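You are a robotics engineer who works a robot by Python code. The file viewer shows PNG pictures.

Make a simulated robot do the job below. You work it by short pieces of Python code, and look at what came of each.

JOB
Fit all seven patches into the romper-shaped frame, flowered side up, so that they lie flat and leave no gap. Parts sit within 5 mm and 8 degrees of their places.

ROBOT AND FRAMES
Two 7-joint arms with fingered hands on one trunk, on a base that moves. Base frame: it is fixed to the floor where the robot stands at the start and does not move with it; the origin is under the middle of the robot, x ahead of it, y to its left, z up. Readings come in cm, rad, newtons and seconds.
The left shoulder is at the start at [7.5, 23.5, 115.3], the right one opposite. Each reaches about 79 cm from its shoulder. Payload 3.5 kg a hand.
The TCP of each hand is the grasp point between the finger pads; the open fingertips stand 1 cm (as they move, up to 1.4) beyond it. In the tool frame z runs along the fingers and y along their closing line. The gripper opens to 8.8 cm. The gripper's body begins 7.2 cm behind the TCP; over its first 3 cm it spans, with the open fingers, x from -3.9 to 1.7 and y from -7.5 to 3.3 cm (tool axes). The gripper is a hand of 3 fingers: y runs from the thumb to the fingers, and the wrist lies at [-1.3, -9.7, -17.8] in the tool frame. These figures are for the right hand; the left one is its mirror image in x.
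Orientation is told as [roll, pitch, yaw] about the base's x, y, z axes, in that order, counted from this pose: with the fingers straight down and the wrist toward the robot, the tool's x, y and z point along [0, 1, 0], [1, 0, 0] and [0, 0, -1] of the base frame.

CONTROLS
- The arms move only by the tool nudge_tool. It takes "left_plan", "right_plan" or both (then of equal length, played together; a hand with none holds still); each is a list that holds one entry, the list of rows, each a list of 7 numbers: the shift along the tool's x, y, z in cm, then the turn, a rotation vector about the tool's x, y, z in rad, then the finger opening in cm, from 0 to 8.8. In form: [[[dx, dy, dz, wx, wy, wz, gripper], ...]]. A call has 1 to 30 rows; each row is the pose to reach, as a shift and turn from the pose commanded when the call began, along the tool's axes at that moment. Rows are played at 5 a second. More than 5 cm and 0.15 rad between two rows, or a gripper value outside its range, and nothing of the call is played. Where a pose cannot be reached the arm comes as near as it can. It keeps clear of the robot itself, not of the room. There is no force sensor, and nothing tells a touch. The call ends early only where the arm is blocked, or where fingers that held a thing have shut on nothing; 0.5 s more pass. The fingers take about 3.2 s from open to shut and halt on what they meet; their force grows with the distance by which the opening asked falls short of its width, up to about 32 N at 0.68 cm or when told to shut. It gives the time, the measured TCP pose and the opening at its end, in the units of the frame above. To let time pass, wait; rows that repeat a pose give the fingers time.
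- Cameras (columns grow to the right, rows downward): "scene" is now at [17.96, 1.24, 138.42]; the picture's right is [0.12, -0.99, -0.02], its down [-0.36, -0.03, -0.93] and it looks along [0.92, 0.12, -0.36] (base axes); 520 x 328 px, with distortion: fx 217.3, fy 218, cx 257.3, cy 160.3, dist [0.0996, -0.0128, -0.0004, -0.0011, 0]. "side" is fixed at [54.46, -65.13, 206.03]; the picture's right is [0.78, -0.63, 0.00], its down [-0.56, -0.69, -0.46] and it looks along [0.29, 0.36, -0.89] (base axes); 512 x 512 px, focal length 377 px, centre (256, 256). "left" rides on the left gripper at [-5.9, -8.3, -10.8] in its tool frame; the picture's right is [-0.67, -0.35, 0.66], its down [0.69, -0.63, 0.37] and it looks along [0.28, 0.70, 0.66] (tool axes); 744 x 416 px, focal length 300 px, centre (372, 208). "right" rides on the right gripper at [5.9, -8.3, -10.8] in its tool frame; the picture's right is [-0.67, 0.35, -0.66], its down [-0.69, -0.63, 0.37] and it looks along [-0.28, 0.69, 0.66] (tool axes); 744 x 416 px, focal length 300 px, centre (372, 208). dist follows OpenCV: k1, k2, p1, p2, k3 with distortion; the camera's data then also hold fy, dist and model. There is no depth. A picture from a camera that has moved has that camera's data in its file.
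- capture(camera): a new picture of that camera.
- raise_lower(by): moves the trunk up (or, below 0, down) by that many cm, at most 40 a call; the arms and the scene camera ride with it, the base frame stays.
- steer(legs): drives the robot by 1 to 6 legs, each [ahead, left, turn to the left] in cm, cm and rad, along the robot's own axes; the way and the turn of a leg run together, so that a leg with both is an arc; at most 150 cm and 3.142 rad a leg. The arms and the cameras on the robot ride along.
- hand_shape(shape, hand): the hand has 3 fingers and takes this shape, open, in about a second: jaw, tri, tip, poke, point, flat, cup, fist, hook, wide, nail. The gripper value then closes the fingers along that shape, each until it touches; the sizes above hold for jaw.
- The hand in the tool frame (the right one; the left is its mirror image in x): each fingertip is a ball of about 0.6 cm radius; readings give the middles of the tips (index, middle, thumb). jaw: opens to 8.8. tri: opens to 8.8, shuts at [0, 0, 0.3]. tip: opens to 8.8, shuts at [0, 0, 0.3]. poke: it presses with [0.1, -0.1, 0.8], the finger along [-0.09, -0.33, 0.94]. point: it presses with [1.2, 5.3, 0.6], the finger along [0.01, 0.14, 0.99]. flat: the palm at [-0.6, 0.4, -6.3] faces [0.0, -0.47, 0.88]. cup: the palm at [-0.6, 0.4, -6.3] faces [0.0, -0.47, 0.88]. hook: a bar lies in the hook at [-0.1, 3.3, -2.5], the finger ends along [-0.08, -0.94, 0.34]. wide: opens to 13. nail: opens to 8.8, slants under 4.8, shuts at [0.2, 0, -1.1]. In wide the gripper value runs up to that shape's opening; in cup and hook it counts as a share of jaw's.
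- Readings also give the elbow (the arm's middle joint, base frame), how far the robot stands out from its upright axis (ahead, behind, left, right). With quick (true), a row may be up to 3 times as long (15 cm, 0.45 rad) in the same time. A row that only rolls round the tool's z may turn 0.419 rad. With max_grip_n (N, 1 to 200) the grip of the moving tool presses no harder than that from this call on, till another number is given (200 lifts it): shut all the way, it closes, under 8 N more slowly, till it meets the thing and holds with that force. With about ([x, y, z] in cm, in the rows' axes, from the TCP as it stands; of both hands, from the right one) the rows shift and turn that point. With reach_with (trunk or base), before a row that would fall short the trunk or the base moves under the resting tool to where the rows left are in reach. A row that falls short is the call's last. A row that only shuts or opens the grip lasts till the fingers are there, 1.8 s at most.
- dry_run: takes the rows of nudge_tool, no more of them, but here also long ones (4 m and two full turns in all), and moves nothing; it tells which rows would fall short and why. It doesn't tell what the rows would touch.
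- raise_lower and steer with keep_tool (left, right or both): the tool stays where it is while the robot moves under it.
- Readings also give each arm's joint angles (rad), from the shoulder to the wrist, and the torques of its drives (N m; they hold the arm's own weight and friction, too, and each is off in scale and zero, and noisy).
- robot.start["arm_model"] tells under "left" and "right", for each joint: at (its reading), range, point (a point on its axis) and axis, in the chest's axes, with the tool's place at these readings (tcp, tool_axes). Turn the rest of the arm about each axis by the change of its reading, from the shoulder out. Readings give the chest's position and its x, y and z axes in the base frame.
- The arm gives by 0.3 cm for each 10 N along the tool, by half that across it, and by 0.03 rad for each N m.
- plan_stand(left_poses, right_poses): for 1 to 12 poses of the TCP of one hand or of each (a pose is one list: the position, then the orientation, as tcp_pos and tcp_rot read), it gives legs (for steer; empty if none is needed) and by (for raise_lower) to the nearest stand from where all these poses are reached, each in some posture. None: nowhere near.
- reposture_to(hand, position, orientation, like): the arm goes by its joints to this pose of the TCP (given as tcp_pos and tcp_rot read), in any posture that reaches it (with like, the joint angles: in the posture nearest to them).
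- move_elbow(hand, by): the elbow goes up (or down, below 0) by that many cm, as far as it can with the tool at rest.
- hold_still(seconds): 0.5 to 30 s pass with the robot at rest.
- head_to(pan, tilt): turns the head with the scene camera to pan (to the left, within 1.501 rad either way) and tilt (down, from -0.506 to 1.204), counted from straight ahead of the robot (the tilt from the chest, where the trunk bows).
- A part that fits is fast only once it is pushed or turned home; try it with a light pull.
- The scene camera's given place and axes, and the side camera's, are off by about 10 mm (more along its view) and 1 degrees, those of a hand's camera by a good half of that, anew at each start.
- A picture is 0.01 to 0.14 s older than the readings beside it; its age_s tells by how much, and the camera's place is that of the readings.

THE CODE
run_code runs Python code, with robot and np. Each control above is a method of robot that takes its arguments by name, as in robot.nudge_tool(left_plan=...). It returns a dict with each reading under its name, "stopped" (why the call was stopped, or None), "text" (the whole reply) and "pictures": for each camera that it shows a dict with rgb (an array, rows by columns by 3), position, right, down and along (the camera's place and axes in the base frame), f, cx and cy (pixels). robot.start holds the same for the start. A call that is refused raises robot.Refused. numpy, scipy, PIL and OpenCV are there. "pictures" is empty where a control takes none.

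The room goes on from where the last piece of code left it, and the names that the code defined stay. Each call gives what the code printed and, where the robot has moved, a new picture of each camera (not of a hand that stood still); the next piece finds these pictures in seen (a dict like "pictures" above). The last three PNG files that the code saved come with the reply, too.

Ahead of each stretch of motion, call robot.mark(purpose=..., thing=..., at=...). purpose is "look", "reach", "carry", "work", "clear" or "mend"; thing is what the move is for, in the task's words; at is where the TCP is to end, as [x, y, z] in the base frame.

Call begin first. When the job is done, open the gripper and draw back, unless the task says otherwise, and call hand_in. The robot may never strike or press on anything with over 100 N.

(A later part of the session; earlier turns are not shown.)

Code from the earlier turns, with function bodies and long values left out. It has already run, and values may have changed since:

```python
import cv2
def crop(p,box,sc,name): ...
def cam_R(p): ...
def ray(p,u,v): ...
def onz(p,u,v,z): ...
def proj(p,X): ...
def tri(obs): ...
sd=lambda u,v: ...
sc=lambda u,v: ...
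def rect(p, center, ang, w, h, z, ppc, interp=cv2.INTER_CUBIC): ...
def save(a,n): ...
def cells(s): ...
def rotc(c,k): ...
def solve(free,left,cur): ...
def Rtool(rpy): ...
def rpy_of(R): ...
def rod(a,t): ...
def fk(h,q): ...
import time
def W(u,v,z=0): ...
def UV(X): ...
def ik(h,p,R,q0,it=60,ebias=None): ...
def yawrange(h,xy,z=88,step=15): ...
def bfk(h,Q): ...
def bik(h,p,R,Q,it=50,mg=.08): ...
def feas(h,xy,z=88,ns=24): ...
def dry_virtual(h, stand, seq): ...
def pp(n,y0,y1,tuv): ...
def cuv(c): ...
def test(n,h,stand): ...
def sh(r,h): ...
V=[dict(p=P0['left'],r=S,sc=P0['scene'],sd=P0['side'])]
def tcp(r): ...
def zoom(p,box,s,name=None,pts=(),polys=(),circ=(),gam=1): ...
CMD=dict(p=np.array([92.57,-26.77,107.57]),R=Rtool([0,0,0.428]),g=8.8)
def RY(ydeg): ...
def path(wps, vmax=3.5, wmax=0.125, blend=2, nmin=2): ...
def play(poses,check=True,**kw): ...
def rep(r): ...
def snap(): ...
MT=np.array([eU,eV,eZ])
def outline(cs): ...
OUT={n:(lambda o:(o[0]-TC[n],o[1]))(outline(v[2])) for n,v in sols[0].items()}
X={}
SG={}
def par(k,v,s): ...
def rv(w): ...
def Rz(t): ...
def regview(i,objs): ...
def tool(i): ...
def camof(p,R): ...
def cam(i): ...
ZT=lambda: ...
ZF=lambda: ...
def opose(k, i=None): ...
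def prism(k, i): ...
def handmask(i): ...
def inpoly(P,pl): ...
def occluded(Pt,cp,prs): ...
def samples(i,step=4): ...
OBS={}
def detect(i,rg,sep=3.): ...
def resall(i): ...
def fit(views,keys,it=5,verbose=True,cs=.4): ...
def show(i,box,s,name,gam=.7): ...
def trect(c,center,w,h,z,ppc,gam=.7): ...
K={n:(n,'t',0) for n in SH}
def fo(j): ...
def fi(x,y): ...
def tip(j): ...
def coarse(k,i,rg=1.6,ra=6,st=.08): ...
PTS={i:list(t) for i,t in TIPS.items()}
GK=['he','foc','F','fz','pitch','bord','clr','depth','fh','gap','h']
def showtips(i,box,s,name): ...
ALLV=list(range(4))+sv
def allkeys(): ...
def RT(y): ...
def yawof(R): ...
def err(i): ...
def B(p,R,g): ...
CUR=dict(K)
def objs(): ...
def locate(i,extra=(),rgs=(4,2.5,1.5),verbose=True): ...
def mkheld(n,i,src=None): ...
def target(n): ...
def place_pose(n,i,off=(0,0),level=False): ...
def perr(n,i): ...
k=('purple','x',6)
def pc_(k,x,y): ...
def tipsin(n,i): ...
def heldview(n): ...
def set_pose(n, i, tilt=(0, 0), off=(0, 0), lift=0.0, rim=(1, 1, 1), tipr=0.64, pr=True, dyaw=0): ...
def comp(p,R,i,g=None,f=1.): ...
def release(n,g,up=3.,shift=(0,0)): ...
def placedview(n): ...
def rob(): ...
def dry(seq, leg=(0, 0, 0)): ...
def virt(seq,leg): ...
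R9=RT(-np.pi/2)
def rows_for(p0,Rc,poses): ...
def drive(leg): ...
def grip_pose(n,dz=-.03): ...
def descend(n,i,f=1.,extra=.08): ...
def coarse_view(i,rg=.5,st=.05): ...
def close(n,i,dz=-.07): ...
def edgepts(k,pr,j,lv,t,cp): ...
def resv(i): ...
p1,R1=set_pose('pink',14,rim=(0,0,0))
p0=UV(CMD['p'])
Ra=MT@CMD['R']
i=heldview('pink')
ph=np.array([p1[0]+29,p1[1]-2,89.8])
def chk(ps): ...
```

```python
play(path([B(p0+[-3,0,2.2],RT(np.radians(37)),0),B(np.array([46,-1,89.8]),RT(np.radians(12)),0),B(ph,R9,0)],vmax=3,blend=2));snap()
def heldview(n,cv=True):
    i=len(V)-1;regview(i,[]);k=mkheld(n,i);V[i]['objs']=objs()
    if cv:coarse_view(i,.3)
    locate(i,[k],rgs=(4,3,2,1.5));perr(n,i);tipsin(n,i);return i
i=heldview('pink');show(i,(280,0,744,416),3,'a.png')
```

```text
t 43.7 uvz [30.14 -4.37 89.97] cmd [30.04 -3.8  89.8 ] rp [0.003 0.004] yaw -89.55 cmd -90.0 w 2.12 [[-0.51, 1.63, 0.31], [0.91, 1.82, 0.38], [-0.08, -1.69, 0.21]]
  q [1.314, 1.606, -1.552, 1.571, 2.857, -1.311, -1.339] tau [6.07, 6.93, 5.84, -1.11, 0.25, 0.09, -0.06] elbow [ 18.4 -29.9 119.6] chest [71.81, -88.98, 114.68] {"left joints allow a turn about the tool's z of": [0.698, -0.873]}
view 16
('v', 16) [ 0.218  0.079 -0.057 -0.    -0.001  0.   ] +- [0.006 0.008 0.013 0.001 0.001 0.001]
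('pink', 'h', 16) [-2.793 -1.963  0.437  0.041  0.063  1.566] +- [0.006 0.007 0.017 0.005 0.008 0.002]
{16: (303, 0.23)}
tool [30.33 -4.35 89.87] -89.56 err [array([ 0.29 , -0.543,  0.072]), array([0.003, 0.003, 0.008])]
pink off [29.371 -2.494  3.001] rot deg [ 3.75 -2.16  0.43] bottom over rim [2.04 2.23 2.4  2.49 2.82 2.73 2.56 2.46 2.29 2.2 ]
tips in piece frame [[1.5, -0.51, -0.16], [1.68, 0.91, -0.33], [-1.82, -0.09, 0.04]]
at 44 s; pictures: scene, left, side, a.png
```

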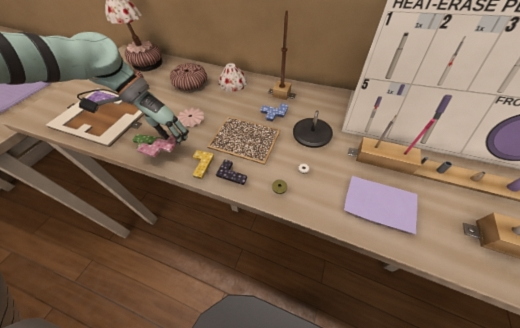

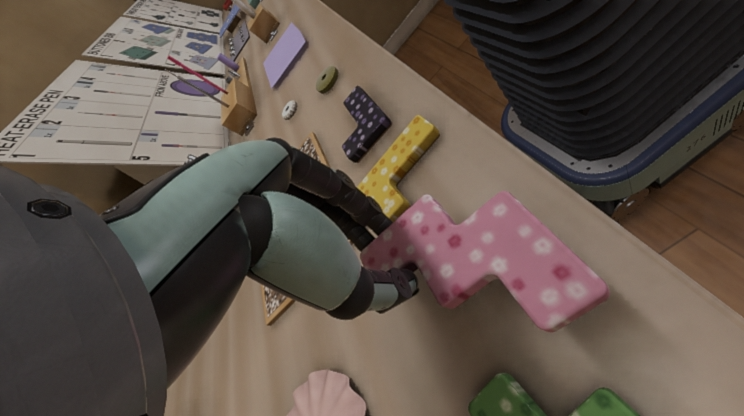

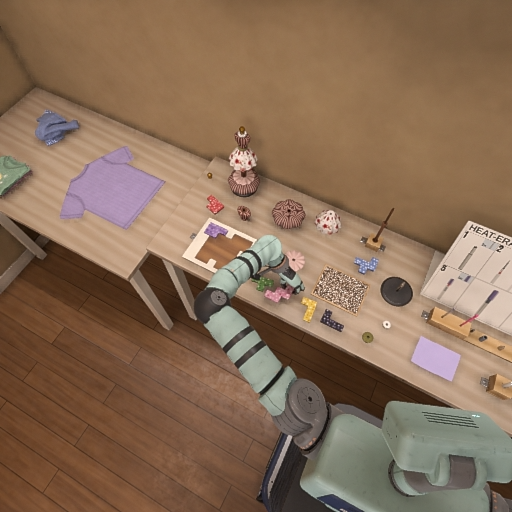

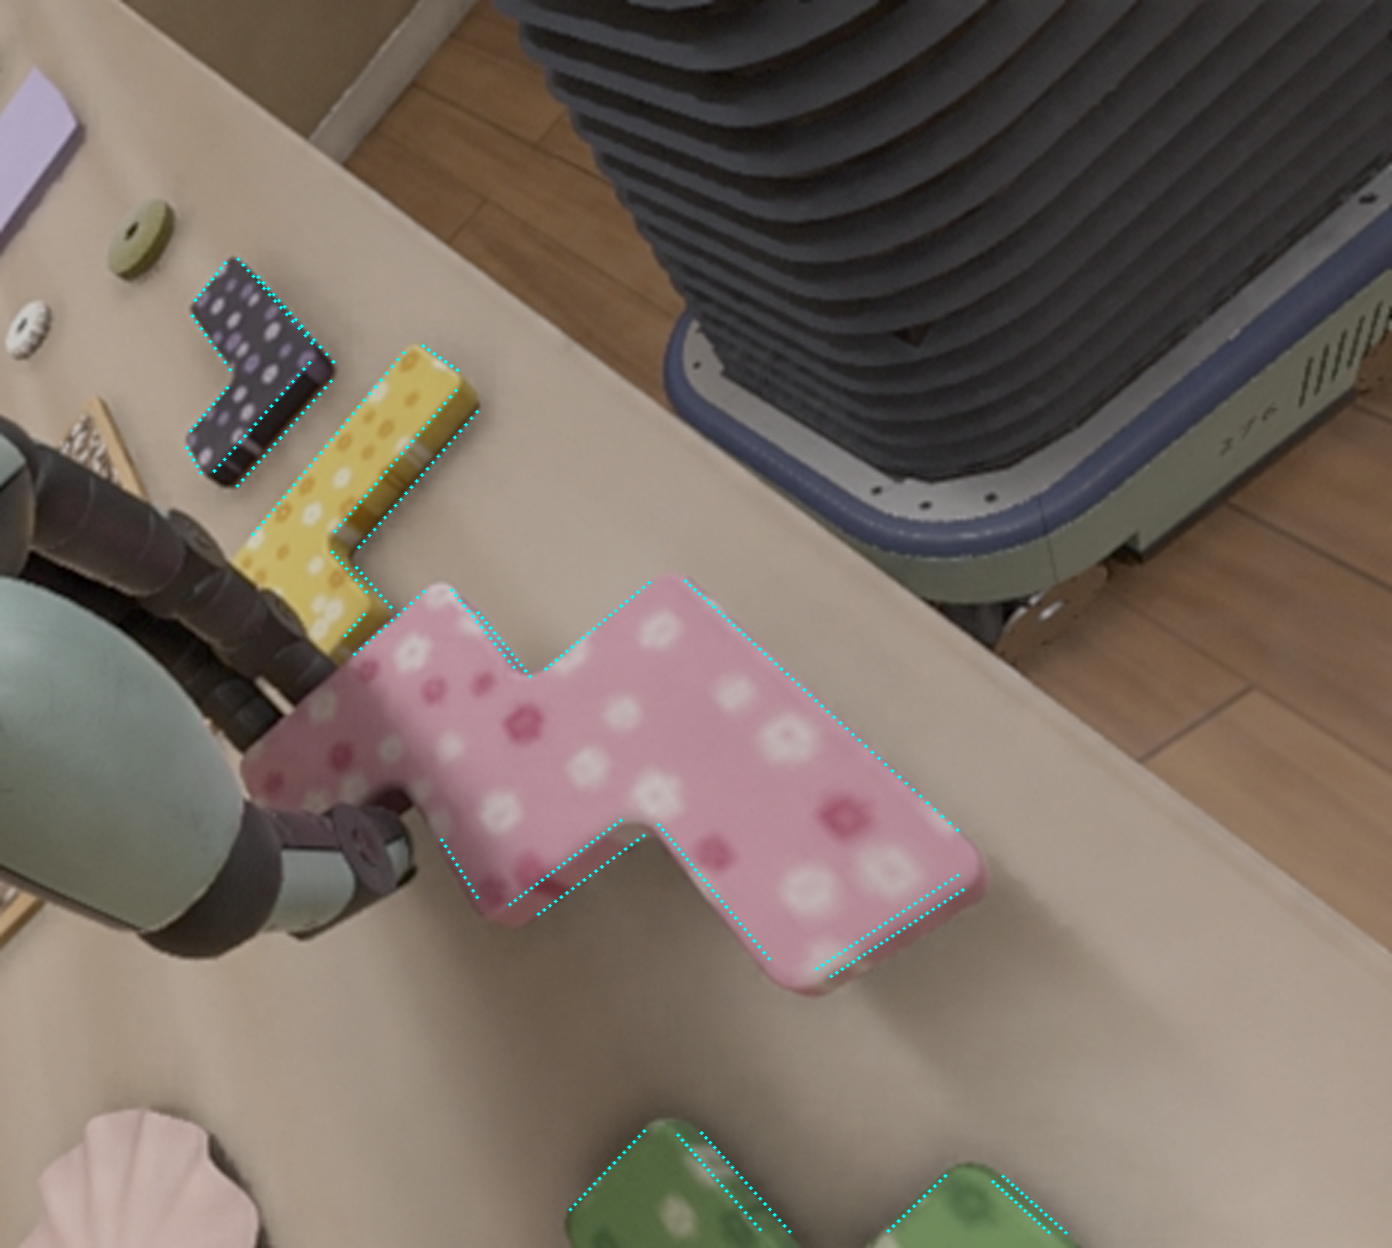

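```python
PPC=40;HW=5.6
gg=(np.arange(int(2*HW*PPC))/PPC-HW);GXY=np.stack(np.meshgrid(gg,gg),-1)
def texture(k,i):
    p,R=opose(k,i);uv=proj(cam(i),p+GXY@R[:,:2].T).astype(np.float32)
    im=cv2.remap(np.asarray(V[i]['p']['rgb'],np.float32),uv[...,0],uv[...,1],cv2.INTER_CUBIC)
    ok=cv2.remap(1-handmask(i),uv[...,0],uv[...,1],cv2.INTER_NEAREST)
    return np.log(np.maximum(im@np.float32([.3,.5,.2]),0)+12).astype(np.float32),ok
REF={}
def setref(n,k,i):
    im,ok=texture(k,i);ins=inpoly(GXY,OUT[n][0]*2.6-OUT[n][1]*.13).astype(np.uint8)
    m=cv2.erode(ins*ok,np.ones((29,29),np.uint8));g=cv2.GaussianBlur(im,(0,0),2)
    f=cv2.goodFeaturesToTrack(g,40,.08,22,mask=m,blockSize=21)[:,0].astype(int);REF[n]=dict(im=im,f=f,k=k,i=i);print(n,len(f),'features')
def track(n,i,k,keys=None,rgs=(22,8,5),sig=.35):
    rf=REF[n]
    for rg in rgs:
        im,ok=texture(k,i);p,R=opose(k,i);c=cam(i);L_=[]
        for x,y in rf['f']:
            if min(x,y)-14-rg<0 or not ok[y-12:y+13,x-12:x+13].all():continue
            s=cv2.matchTemplate(im[y-14-rg:y+15+rg,x-14-rg:x+15+rg],rf['im'][y-14:y+15,x-14:x+15],cv2.TM_CCOEFF_NORMED)
            b,a=np.unravel_index(s.argmax(),s.shape)
            if s[b,a]<.8 or min(a,b)==0 or a==s.shape[1]-1 or b==s.shape[0]-1:continue
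            pk_=lambda l,m,r:.5*(l-r)/(l-2*m+r)
            q=np.array([x+a-rg+pk_(*s[b,a-1:a+2]),y+b-rg+pk_(*s[b-1:b+2,a])])/PPC-HW
            L_.append((np.array([x,y])/PPC-HW,proj(c,p+R[:,:2]@q)))
        if len(L_)<4:print('few features',len(L_));return
        A_=np.array([l[0] for l in L_]);U=np.array([l[1] for l in L_])
        for _ in range(3):
            PTS[i]=[t for t in PTS.get(i,[]) if getattr(t[0],'k',None)!=k]
            fn=lambda ii,A_=A_,k=k:(lambda p,R:p+A_@R[:,:2].T)(*opose(k,ii));fn.k=k
            PTS[i].append((fn,U,sig));ob=OBS.get(i,{}).pop(k,None);fit([i],keys or [k],it=3,verbose=False)
            e=np.linalg.norm(proj(cam(i),fn(i))-U,axis=1);g=e<max(.6,2.5*np.median(e))
            if g.all():break
            A_,U=A_[g],U[g]
    print('tracked',len(U),'median px',np.median(e).round(2),X[k].round(3))
def resall(i):
    r=resv(i)/.6;c=cam(i)
    return np.concatenate([r]+[((proj(c,f(i))-uv)/s).ravel() for f,uv,s in PTS.get(i,[])]),len(r)
setref('pink',K['pink'],13)
for i in (14,15,16):
    k=('pink','h',i);SG[k][:]=[.5,.5,.5,.1,.1,.1];track('pink',i,k);detect(i,1.5);fit([i],[k],it=3,verbose=False);print(X[k].round(3))
tipsin('pink',16);show(16,(330,130,690,380),4,'a.png')
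```

```text
pink 18 features
tracked 16 median px 0.07 [-2.85  -2.036 -0.068 -0.005 -0.006  1.558]
[-2.852 -2.038 -0.072 -0.012  0.001  1.559]
tracked 15 median px 0.12 [-2.907 -2.083  0.08  -0.017  0.043  1.574]
[-2.893 -2.06   0.125 -0.011  0.052  1.574]
tracked 14 median px 0.37 [-2.811 -2.144  0.128 -0.     0.03   1.549]
[-2.807 -2.129  0.145  0.006  0.038  1.55 ]
tips in piece frame [[1.63, -0.44, -0.27], [1.79, 0.98, -0.4], [-1.7, -0.08, -0.17]]
at 44 s; pictures: a.png
```

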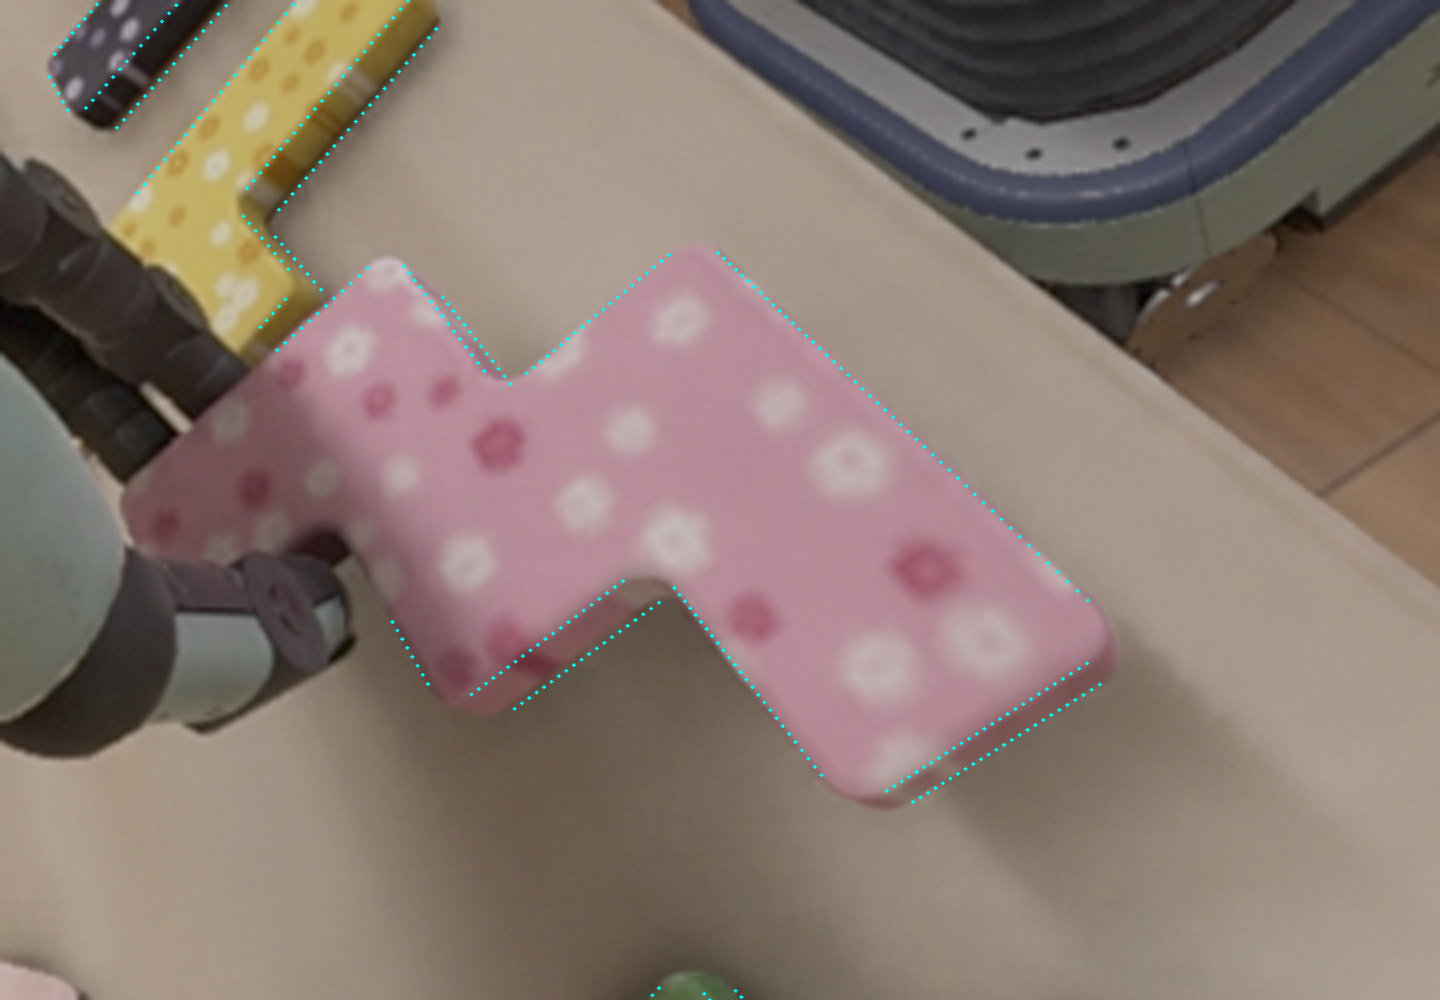

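```python
def heldview(n,cv=True):
    i=len(V)-1;old=CUR[n];regview(i,[]);k=mkheld(n,i);SG[k][:]=[.5,.5,.5,.1,.1,.1];V[i]['objs']=objs()
    track(n,i,k)
    if cv:coarse_view(i,.4)
    V[i]['skip']=[k];locate(i,rgs=(3,2),verbose=False);V[i]['skip']=[]
    locate(i,[k],rgs=(1.5,));perr(n,i);tipsin(n,i);return i
drive((2.6,29.2,0));snap()
i=heldview('pink');show(i,(280,0,744,416),3,'a.png')
```

```text
stand [ 41.5 -45.    0. ] 0.024 None
t 46.1 uvz [ 1.15 -2.19 89.86] cmd [ 0.67 -1.73 89.8 ] rp [-0.001  0.001] yaw -89.61 cmd -89.89 w 2.12 [[-0.51, 1.63, 0.31], [0.91, 1.82, 0.38], [-0.08, -1.69, 0.21]]
  q [1.312, 1.606, -1.552, 1.573, 2.857, -1.309, -1.339] tau [6.86, 8.09, 6.09, -0.86, 0.34, 0.07, -0.05] elbow [-10.4 -27.7 119.7] chest [62.11, -61.53, 114.56] {}
view 17
tracked 14 median px 0.4 [-2.812 -2.163  0.094 -0.006  0.03   1.55 ]
tool [ 1.23 -2.32 89.77] -89.61 err [array([ 0.565, -0.591, -0.034]), array([0.001, 0.   , 0.005])]
('v', 17) [ 0.073 -0.057 -0.043  0.    -0.001  0.001] +- [0.003 0.004 0.007 0.001 0.    0.   ]
('pink', 'h', 17) [-2.812 -2.142  0.121 -0.     0.035  1.55 ] +- [0.003 0.005 0.012 0.003 0.005 0.001]
{17: (577, 0.12)}
tool [ 1.23 -2.32 89.77] -89.62 err [array([ 0.566, -0.591, -0.027]), array([0.001, 0.   , 0.005])]
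pink off [ 0.098 -0.491  3.218] rot deg [ 2.04  0.06 -0.52] bottom over rim [2.52 2.51 2.6  2.6  2.78 2.78 2.69 2.69 2.6  2.61]
tips in piece frame [[1.64, -0.44, -0.27], [1.8, 0.98, -0.39], [-1.68, -0.07, -0.18]]
at 46 s; pictures: scene, right, left, side, a.png
```

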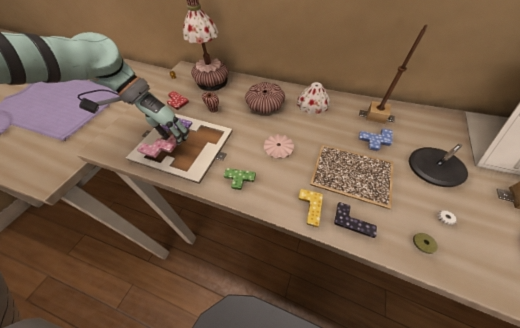

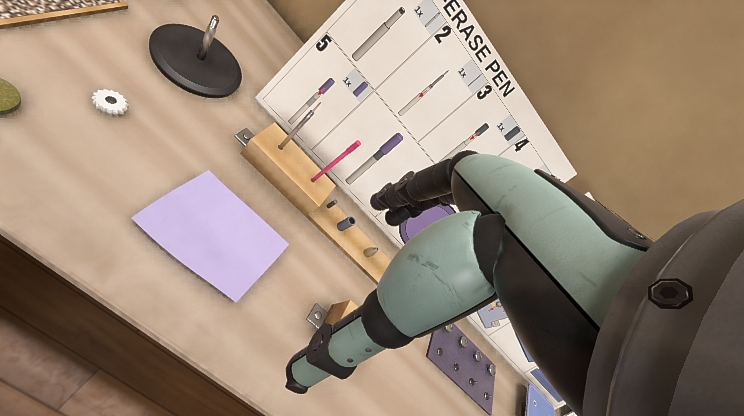

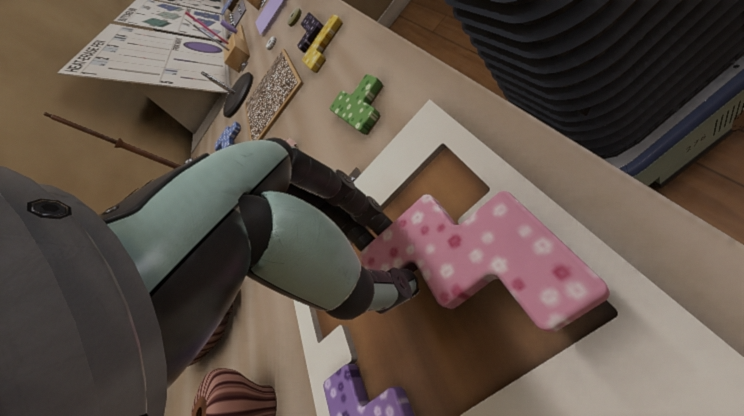

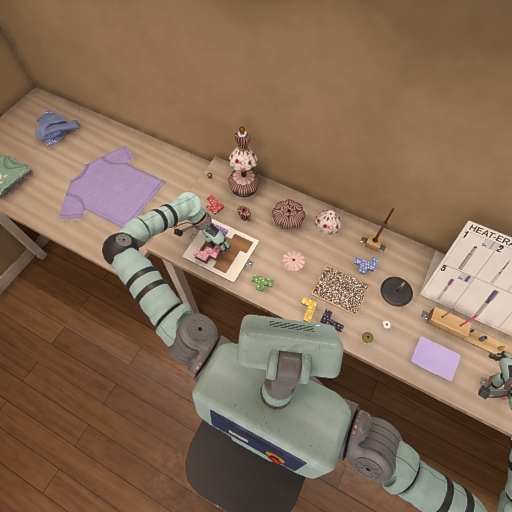

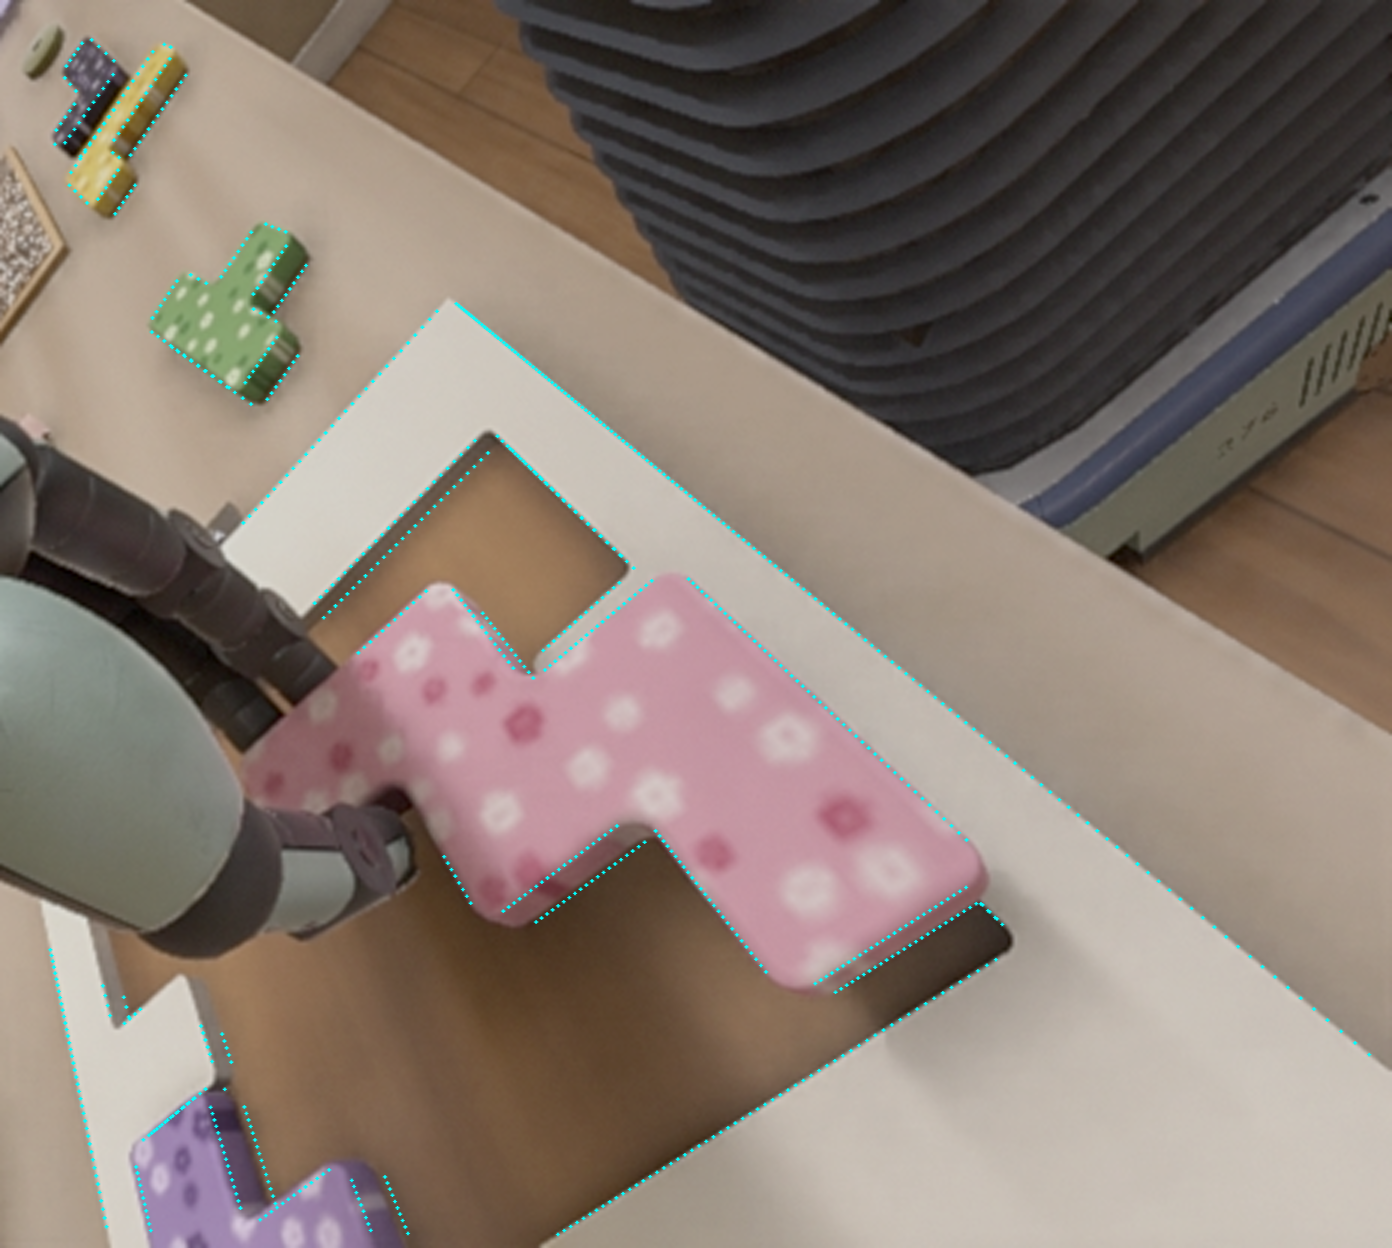

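```python
t=time.time()
for rg in (4,2.5,1.5):
    for j in (16,17):
        V[j]['skip']=[('pink','h',j)] if rg>2 else [];detect(j,rg)
    fit(ALLV,allkeys(),it=3,verbose=False,cs=rg/3.5)
print({k:X[k].round(3) for k in GK},ZT());print({i:round(float(np.median(np.abs(resv(i)))),2) for i in ALLV if len(resv(i))},time.time()-t)
for j in range(18):print(j,X[('v',j)].round(4))
perr('pink',17);show(17,(280,0,744,416),3,'a.png')
```

```text
{'he': array([ 0.363, -0.195, -0.466,  0.015, -0.002, -0.013]), 'foc': array([ 0.004, -0.511, -0.474]), 'F': array([ 1.087, -0.241, -0.005]), 'fz': array([86.019]), 'pitch': array([2.597]), 'bord': array([1.616]), 'clr': array([0.044]), 'depth': array([0.583]), 'fh': array([1.005]), 'gap': array([0.087]), 'h': array([1.014]), 'bev': array([-0.015,  0.065])} 85.01331513020052
{0: 0.15, 1: 0.16, 2: 0.09, 3: 0.11, ('s', 3): 0.14, 4: 0.09, 5: 0.09, 6: 0.08, 7: 0.12, 8: 0.09, 9: 0.09, 10: 0.11, 11: 0.11, 12: 0.23, 13: 0.34, 14: 0.3, 15: 0.3, 16: 0.2, 17: 0.13} 9.993925333023071
0 [0.0072 0.0578 0.0306 0.0005 0.0001 0.0002]
1 [-0.014  -0.079  -0.0825  0.0001  0.0001 -0.0001]
2 [ 0.0194 -0.0062 -0.0506  0.0002  0.0009 -0.0005]
3 [-0.0425 -0.1084 -0.0602 -0.0003  0.0004 -0.0001]
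4 [ 0.0323 -0.002  -0.0272  0.0001  0.0005  0.0001]
5 [-0.0587  0.0112  0.1171  0.0004  0.0001  0.0003]
6 [ 0.0301 -0.0198  0.0304 -0.0007 -0.0001 -0.0003]
7 [ 0.015   0.0386 -0.0339  0.0007 -0.0005 -0.0002]
8 [-0.0054  0.0577 -0.0353  0.0002 -0.0005  0.0003]
9 [-0.0306 -0.0123 -0.0026 -0.0001 -0.0006 -0.0003]
10 [-0.0083 -0.0187  0.0461  0.0018 -0.0008 -0.0006]
11 [-0.0972  0.0586 -0.0431 -0.      0.0004  0.0007]
12 [ 0.0217 -0.028   0.1048  0.0003  0.0005 -0.0007]
13 [-0.0049  0.0351 -0.0028  0.0003 -0.0003  0.0001]
14 [-0. -0.  0. -0. -0. -0.]
15 [ 0.  0.  0. -0. -0. -0.]
16 [ 0.1229  0.0672 -0.0339 -0.0003 -0.0006 -0.0004]
17 [ 0.0205 -0.0545 -0.0423 -0.     -0.001   0.0012]
pink off [ 0.095 -0.49   3.192] rot deg [ 1.95  0.17 -0.53] bottom over rim [2.51 2.5  2.58 2.58 2.75 2.75 2.67 2.67 2.59 2.59]
at 46 s; pictures: a.png
```

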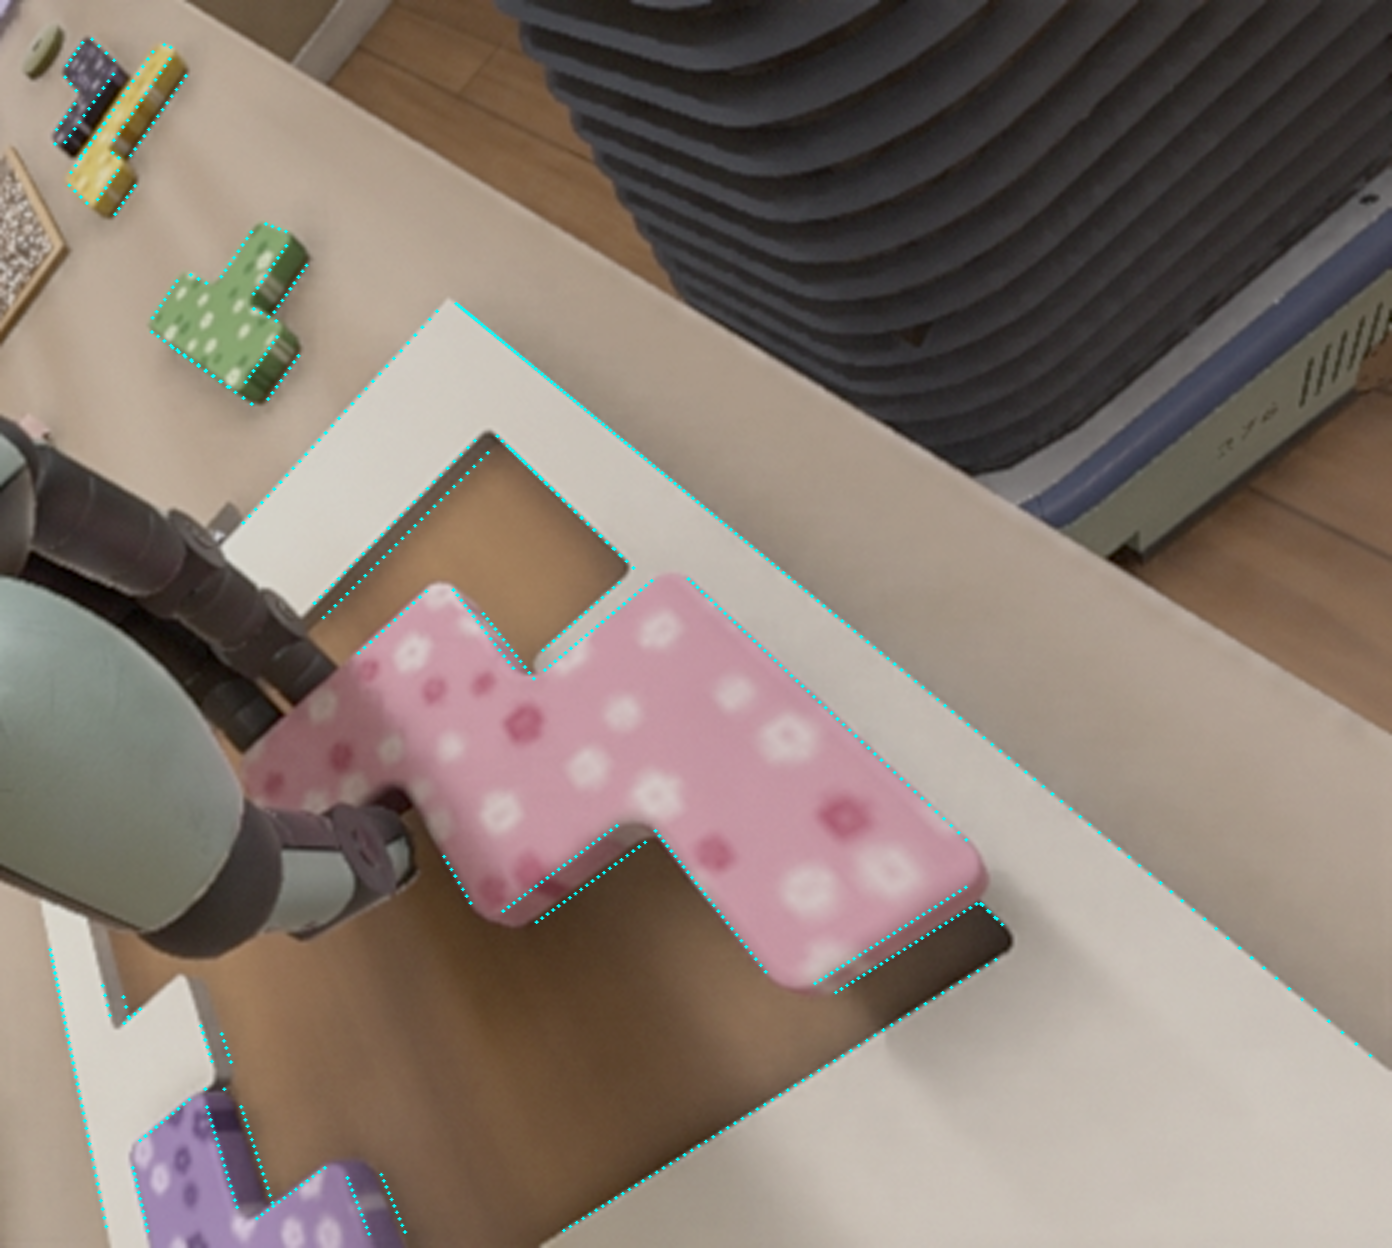

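```python
p1,R1=set_pose('pink',17,rim=(0,0,0),lift=.7,tilt=(.5,0))
play(path([comp(p1,R1,17)],vmax=1.));snap()
i=heldview('pink');show(i,(330,90,690,380),4,'a.png')
```

```text
tip clearance [0.91 0.84 0.94] bottom over floor [0.73 0.73 0.75 0.75 0.8  0.8  0.77 0.77 0.75 0.75]
t 47.4 uvz [ 1.11 -1.76 87.35] cmd [ 0.55 -1.23 87.3 ] rp [-0.021  0.004] yaw -89.27 cmd -89.36 w 2.12 [[-0.51, 1.63, 0.31], [0.91, 1.82, 0.38], [-0.08, -1.69, 0.21]]
  q [1.267, 1.545, -1.553, 1.508, 2.855, -1.293, -1.367] tau [7.1, 8.33, 5.75, -0.7, 0.24, 0.11, -0.04] elbow [ -9.8 -26.2 118.6] chest [62.09, -61.51, 114.6] {"left joints allow a turn about the tool's z of": [3.316, -0.873]}
view 18
tracked 13 median px 0.41 [-2.802 -2.139  0.094 -0.012  0.034  1.548]
tool [ 1.19 -1.88 87.26] -89.23 err [array([ 0.647, -0.656, -0.044]), array([0.005, 0.005, 0.002])]
('v', 18) [ 0.045 -0.004 -0.065 -0.001 -0.001  0.001] +- [0.003 0.003 0.005 0.001 0.    0.   ]
('pink', 'h', 18) [-2.795 -2.114  0.137 -0.001  0.038  1.55 ] +- [0.003 0.005 0.012 0.003 0.005 0.001]
{18: (649, 0.1)}
tool [ 1.19 -1.89 87.26] -89.23 err [array([ 0.647, -0.657, -0.044]), array([0.005, 0.005, 0.002])]
pink off [ 0.132 -0.066  0.733] rot deg [ 1.03  0.17 -0.15] bottom over rim [0.1  0.09 0.14 0.13 0.22 0.22 0.18 0.19 0.14 0.15]
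tips in piece frame [[1.61, -0.45, -0.26], [1.77, 0.97, -0.38], [-1.71, -0.09, -0.18]]
at 47 s; pictures: scene, left, side, a.png
```

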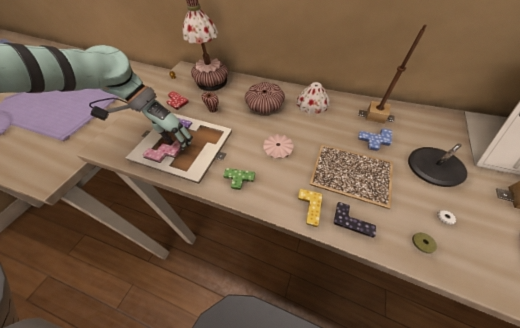

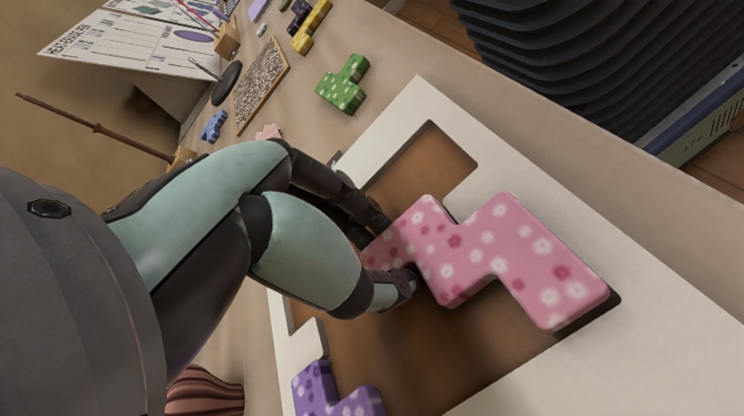

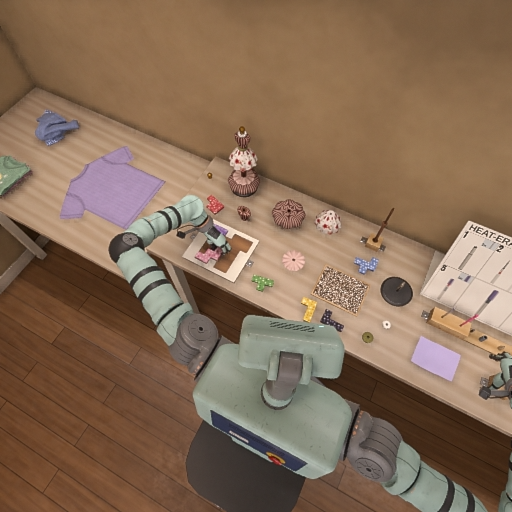

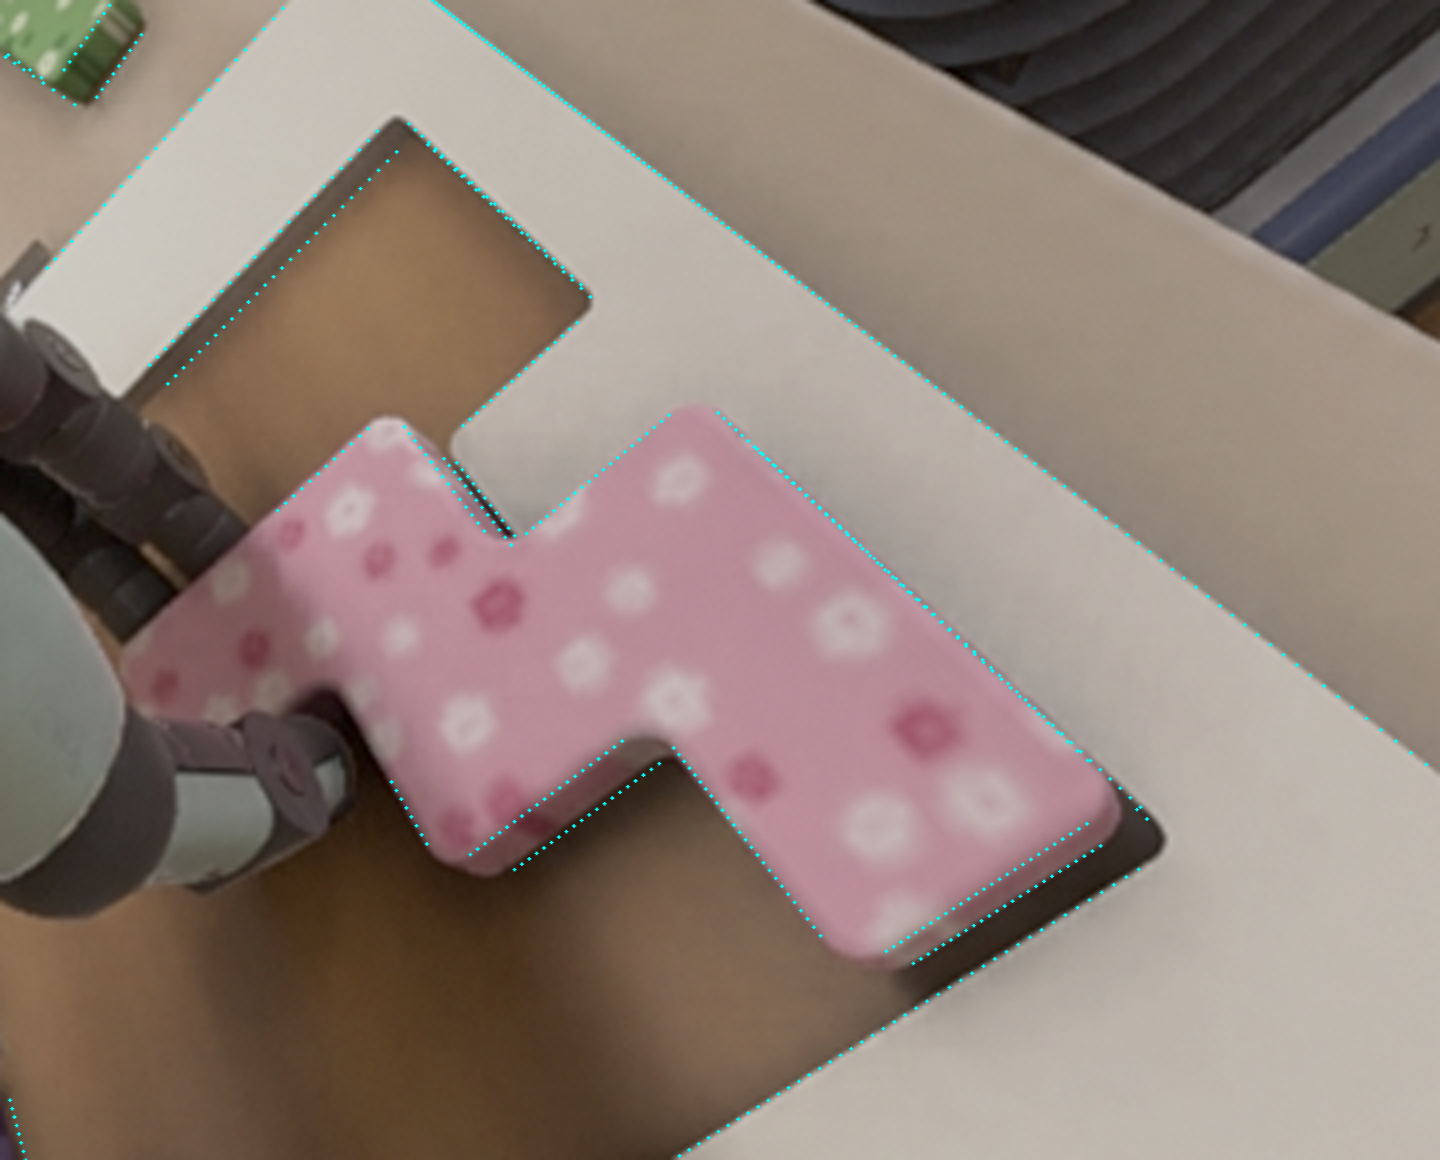

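```python
def insert(n,i,**kw):
    p1,R1=set_pose(n,i,**kw);a,b,g=comp(p1,R1,i);z0=CMD['p'][2]
    play([(np.r_[a[:2],z0+(a[2]-z0)*f],b,g) for f in (.15,.6,1)]);snap();return heldview(n)
i=insert('pink',18,rim=(0,0,0),tilt=(.5,0),off=(-.02,0));show(i,(330,90,690,380),4,'a.png')
```

```text
tip clearance [0.19 0.12 0.23] bottom over floor [0.03 0.03 0.05 0.05 0.1  0.1  0.07 0.07 0.05 0.05]
t 48.5 uvz [ 1.05 -1.8  86.54] cmd [ 0.39 -1.16 86.61] rp [-0.038 -0.002] yaw -88.87 cmd -89.2 w 2.19 [[-0.51, 1.63, 0.31], [0.88, 1.83, 0.41], [0.0, -1.59, 0.14]]
  q [1.189, 1.518, -1.464, 1.477, 2.84, -1.323, -1.339] tau [6.66, 9.34, 5.39, -0.84, 0.25, -0.04, -0.03] elbow [-10.1 -26.1 117.3] chest [62.13, -61.63, 114.57] {"left joints allow a turn about the tool's z of": [3.316, -0.873]}
view 19
tracked 13 median px 0.33 [-2.827 -2.089 -0.095 -0.017 -0.018  1.555]
tool [ 1.05 -1.82 86.56] -88.75 err [array([ 0.661, -0.655, -0.047]), array([-0.002,  0.002,  0.008])]
('v', 19) [-0.065  0.014  0.018 -0.    -0.001  0.002] +- [0.003 0.003 0.004 0.001 0.    0.   ]
('pink', 'h', 19) [-2.825 -2.069 -0.063 -0.007 -0.015  1.556] +- [0.004 0.005 0.011 0.003 0.005 0.001]
{19: (649, 0.11)}
tool [ 1.05 -1.82 86.56] -88.76 err [array([ 0.661, -0.655, -0.046]), array([-0.002,  0.002,  0.008])]
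pink off [ 0.053 -0.039  0.271] rot deg [-2.97  0.18  0.7 ] bottom over rim [-0.13 -0.14 -0.28 -0.29 -0.55 -0.54 -0.4  -0.39 -0.26 -0.25]
tips in piece frame [[1.59, -0.43, -0.31], [1.77, 0.96, -0.39], [-1.64, 0.03, -0.16]]
at 48 s; pictures: scene, left, side, a.png
```

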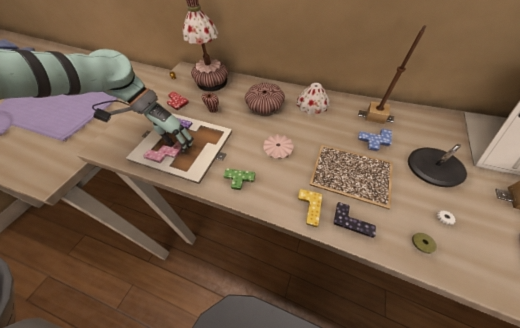

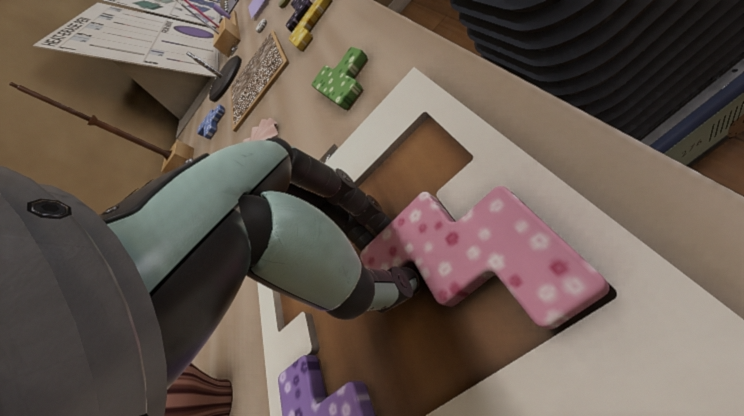

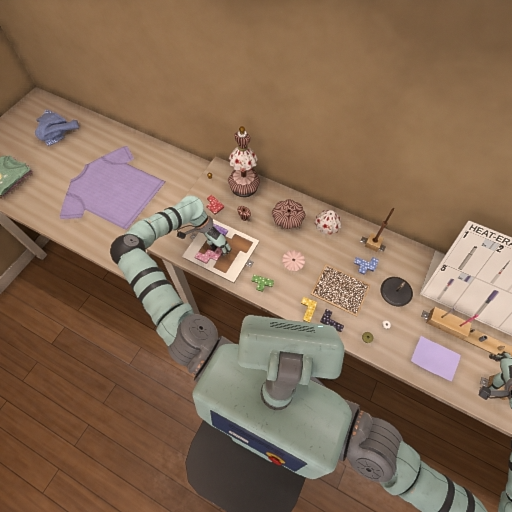

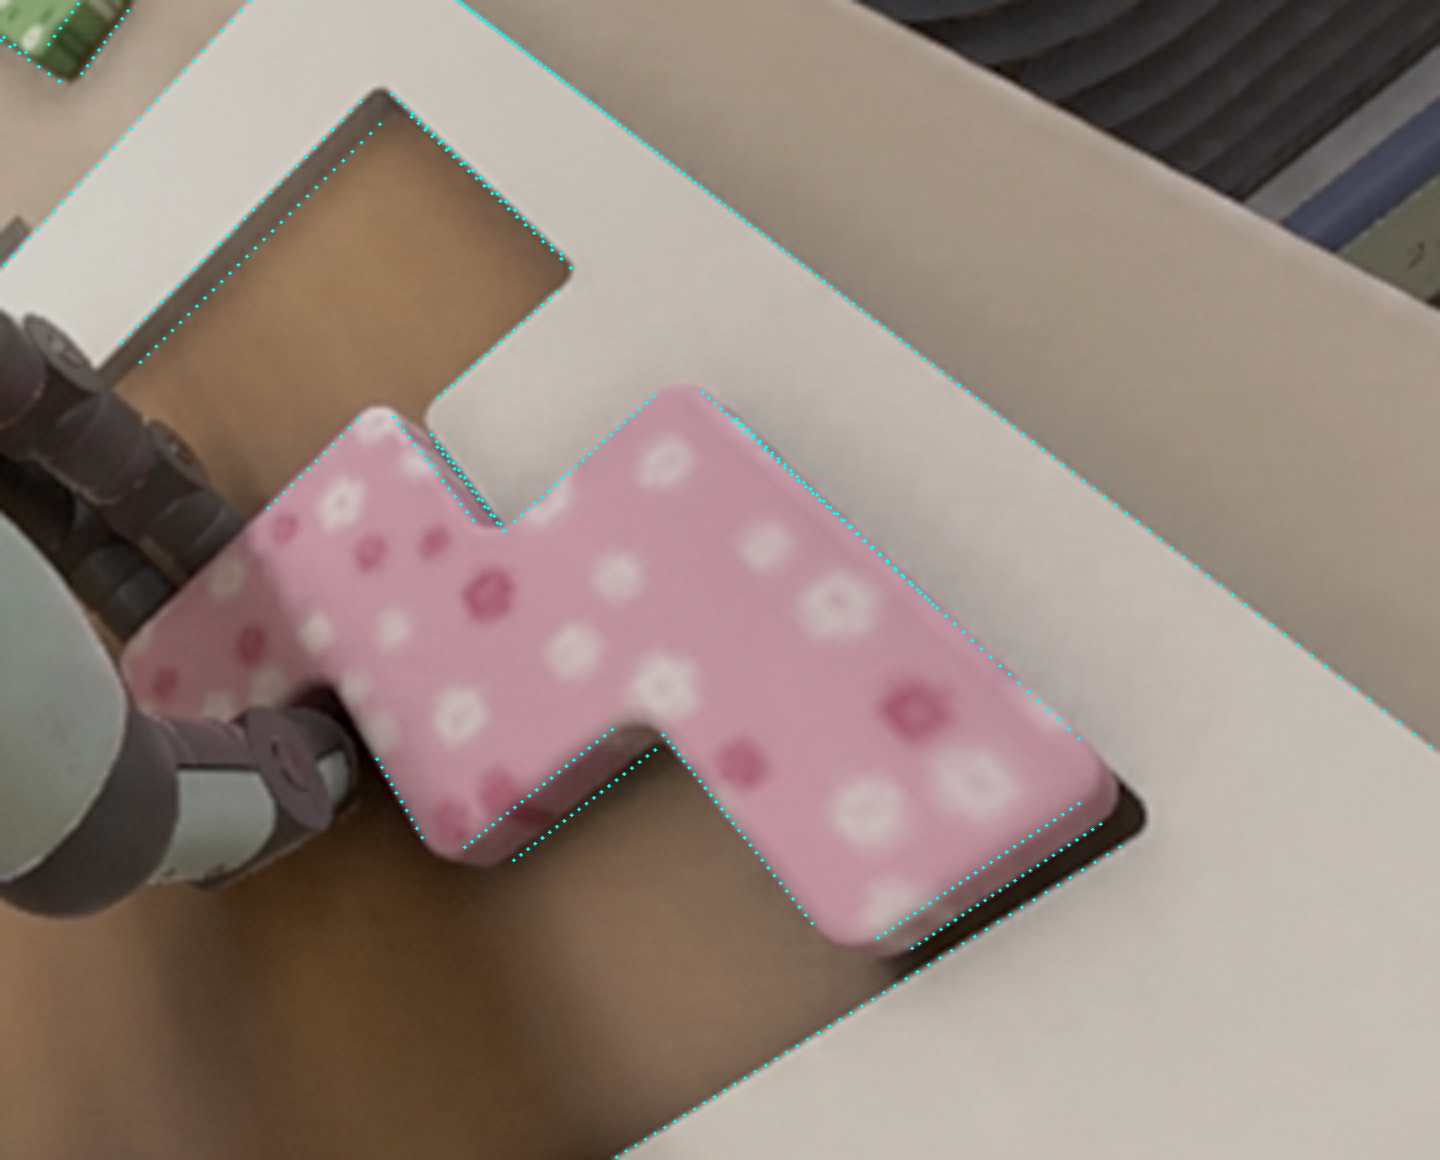

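```python
def nudge(d,dyaw=0,tilt=(0,0),n=2):
    p0=UV(CMD['p']);Ra=MT@CMD['R']
    play([B(p0+np.array(d)*f,rv(np.radians([*tilt,dyaw])*f)@Ra,CMD['g']) for f in np.arange(1,n+1)/n]);snap()
nudge([-.09,.08,0],-.7,tilt=(.5,0))
i=heldview('pink');show(i,(330,90,690,380),4,'a.png')
```

```text
t 49.2 uvz [ 0.94 -1.77 86.59] cmd [ 0.3  -1.08 86.61] rp [-0.028 -0.005] yaw -89.78 cmd -89.91 w 2.06 [[-0.51, 1.63, 0.31], [0.88, 1.83, 0.41], [-0.03, -1.67, 0.28]]
  q [1.185, 1.518, -1.459, 1.47, 2.847, -1.333, -1.36] tau [7.08, 9.15, 5.63, -0.95, 0.21, 0.02, -0.02] elbow [-10.  -25.9 116.7] chest [62.15, -61.62, 114.56] {"left joints allow a turn about the tool's z of": [3.142, -0.873]}
view 20
tracked 13 median px 0.35 [-2.802 -2.143  0.022  0.002 -0.004  1.548]
tool [ 1.01 -1.74 86.59] -89.76 err [array([ 0.712, -0.658, -0.014]), array([-0.001, -0.003,  0.003])]
('v', 20) [ 0.104  0.005 -0.006 -0.    -0.002  0.   ] +- [0.003 0.003 0.004 0.001 0.    0.   ]
('pink', 'h', 20) [-2.806 -2.129  0.039  0.008  0.     1.55 ] +- [0.004 0.007 0.014 0.004 0.005 0.001]
{20: (657, 0.13)}
tool [ 1.01 -1.74 86.59] -89.76 err [array([ 0.712, -0.658, -0.013]), array([-0.001, -0.003,  0.003])]
pink off [-0.095  0.088  0.162] rot deg [-1.5  -0.96 -0.65] bottom over rim [-0.41 -0.32 -0.39 -0.35 -0.48 -0.52 -0.45 -0.49 -0.43 -0.47]
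tips in piece frame [[1.63, -0.43, -0.3], [1.8, 0.96, -0.4], [-1.68, -0.02, -0.25]]
at 49 s; pictures: scene, side, a.png
```

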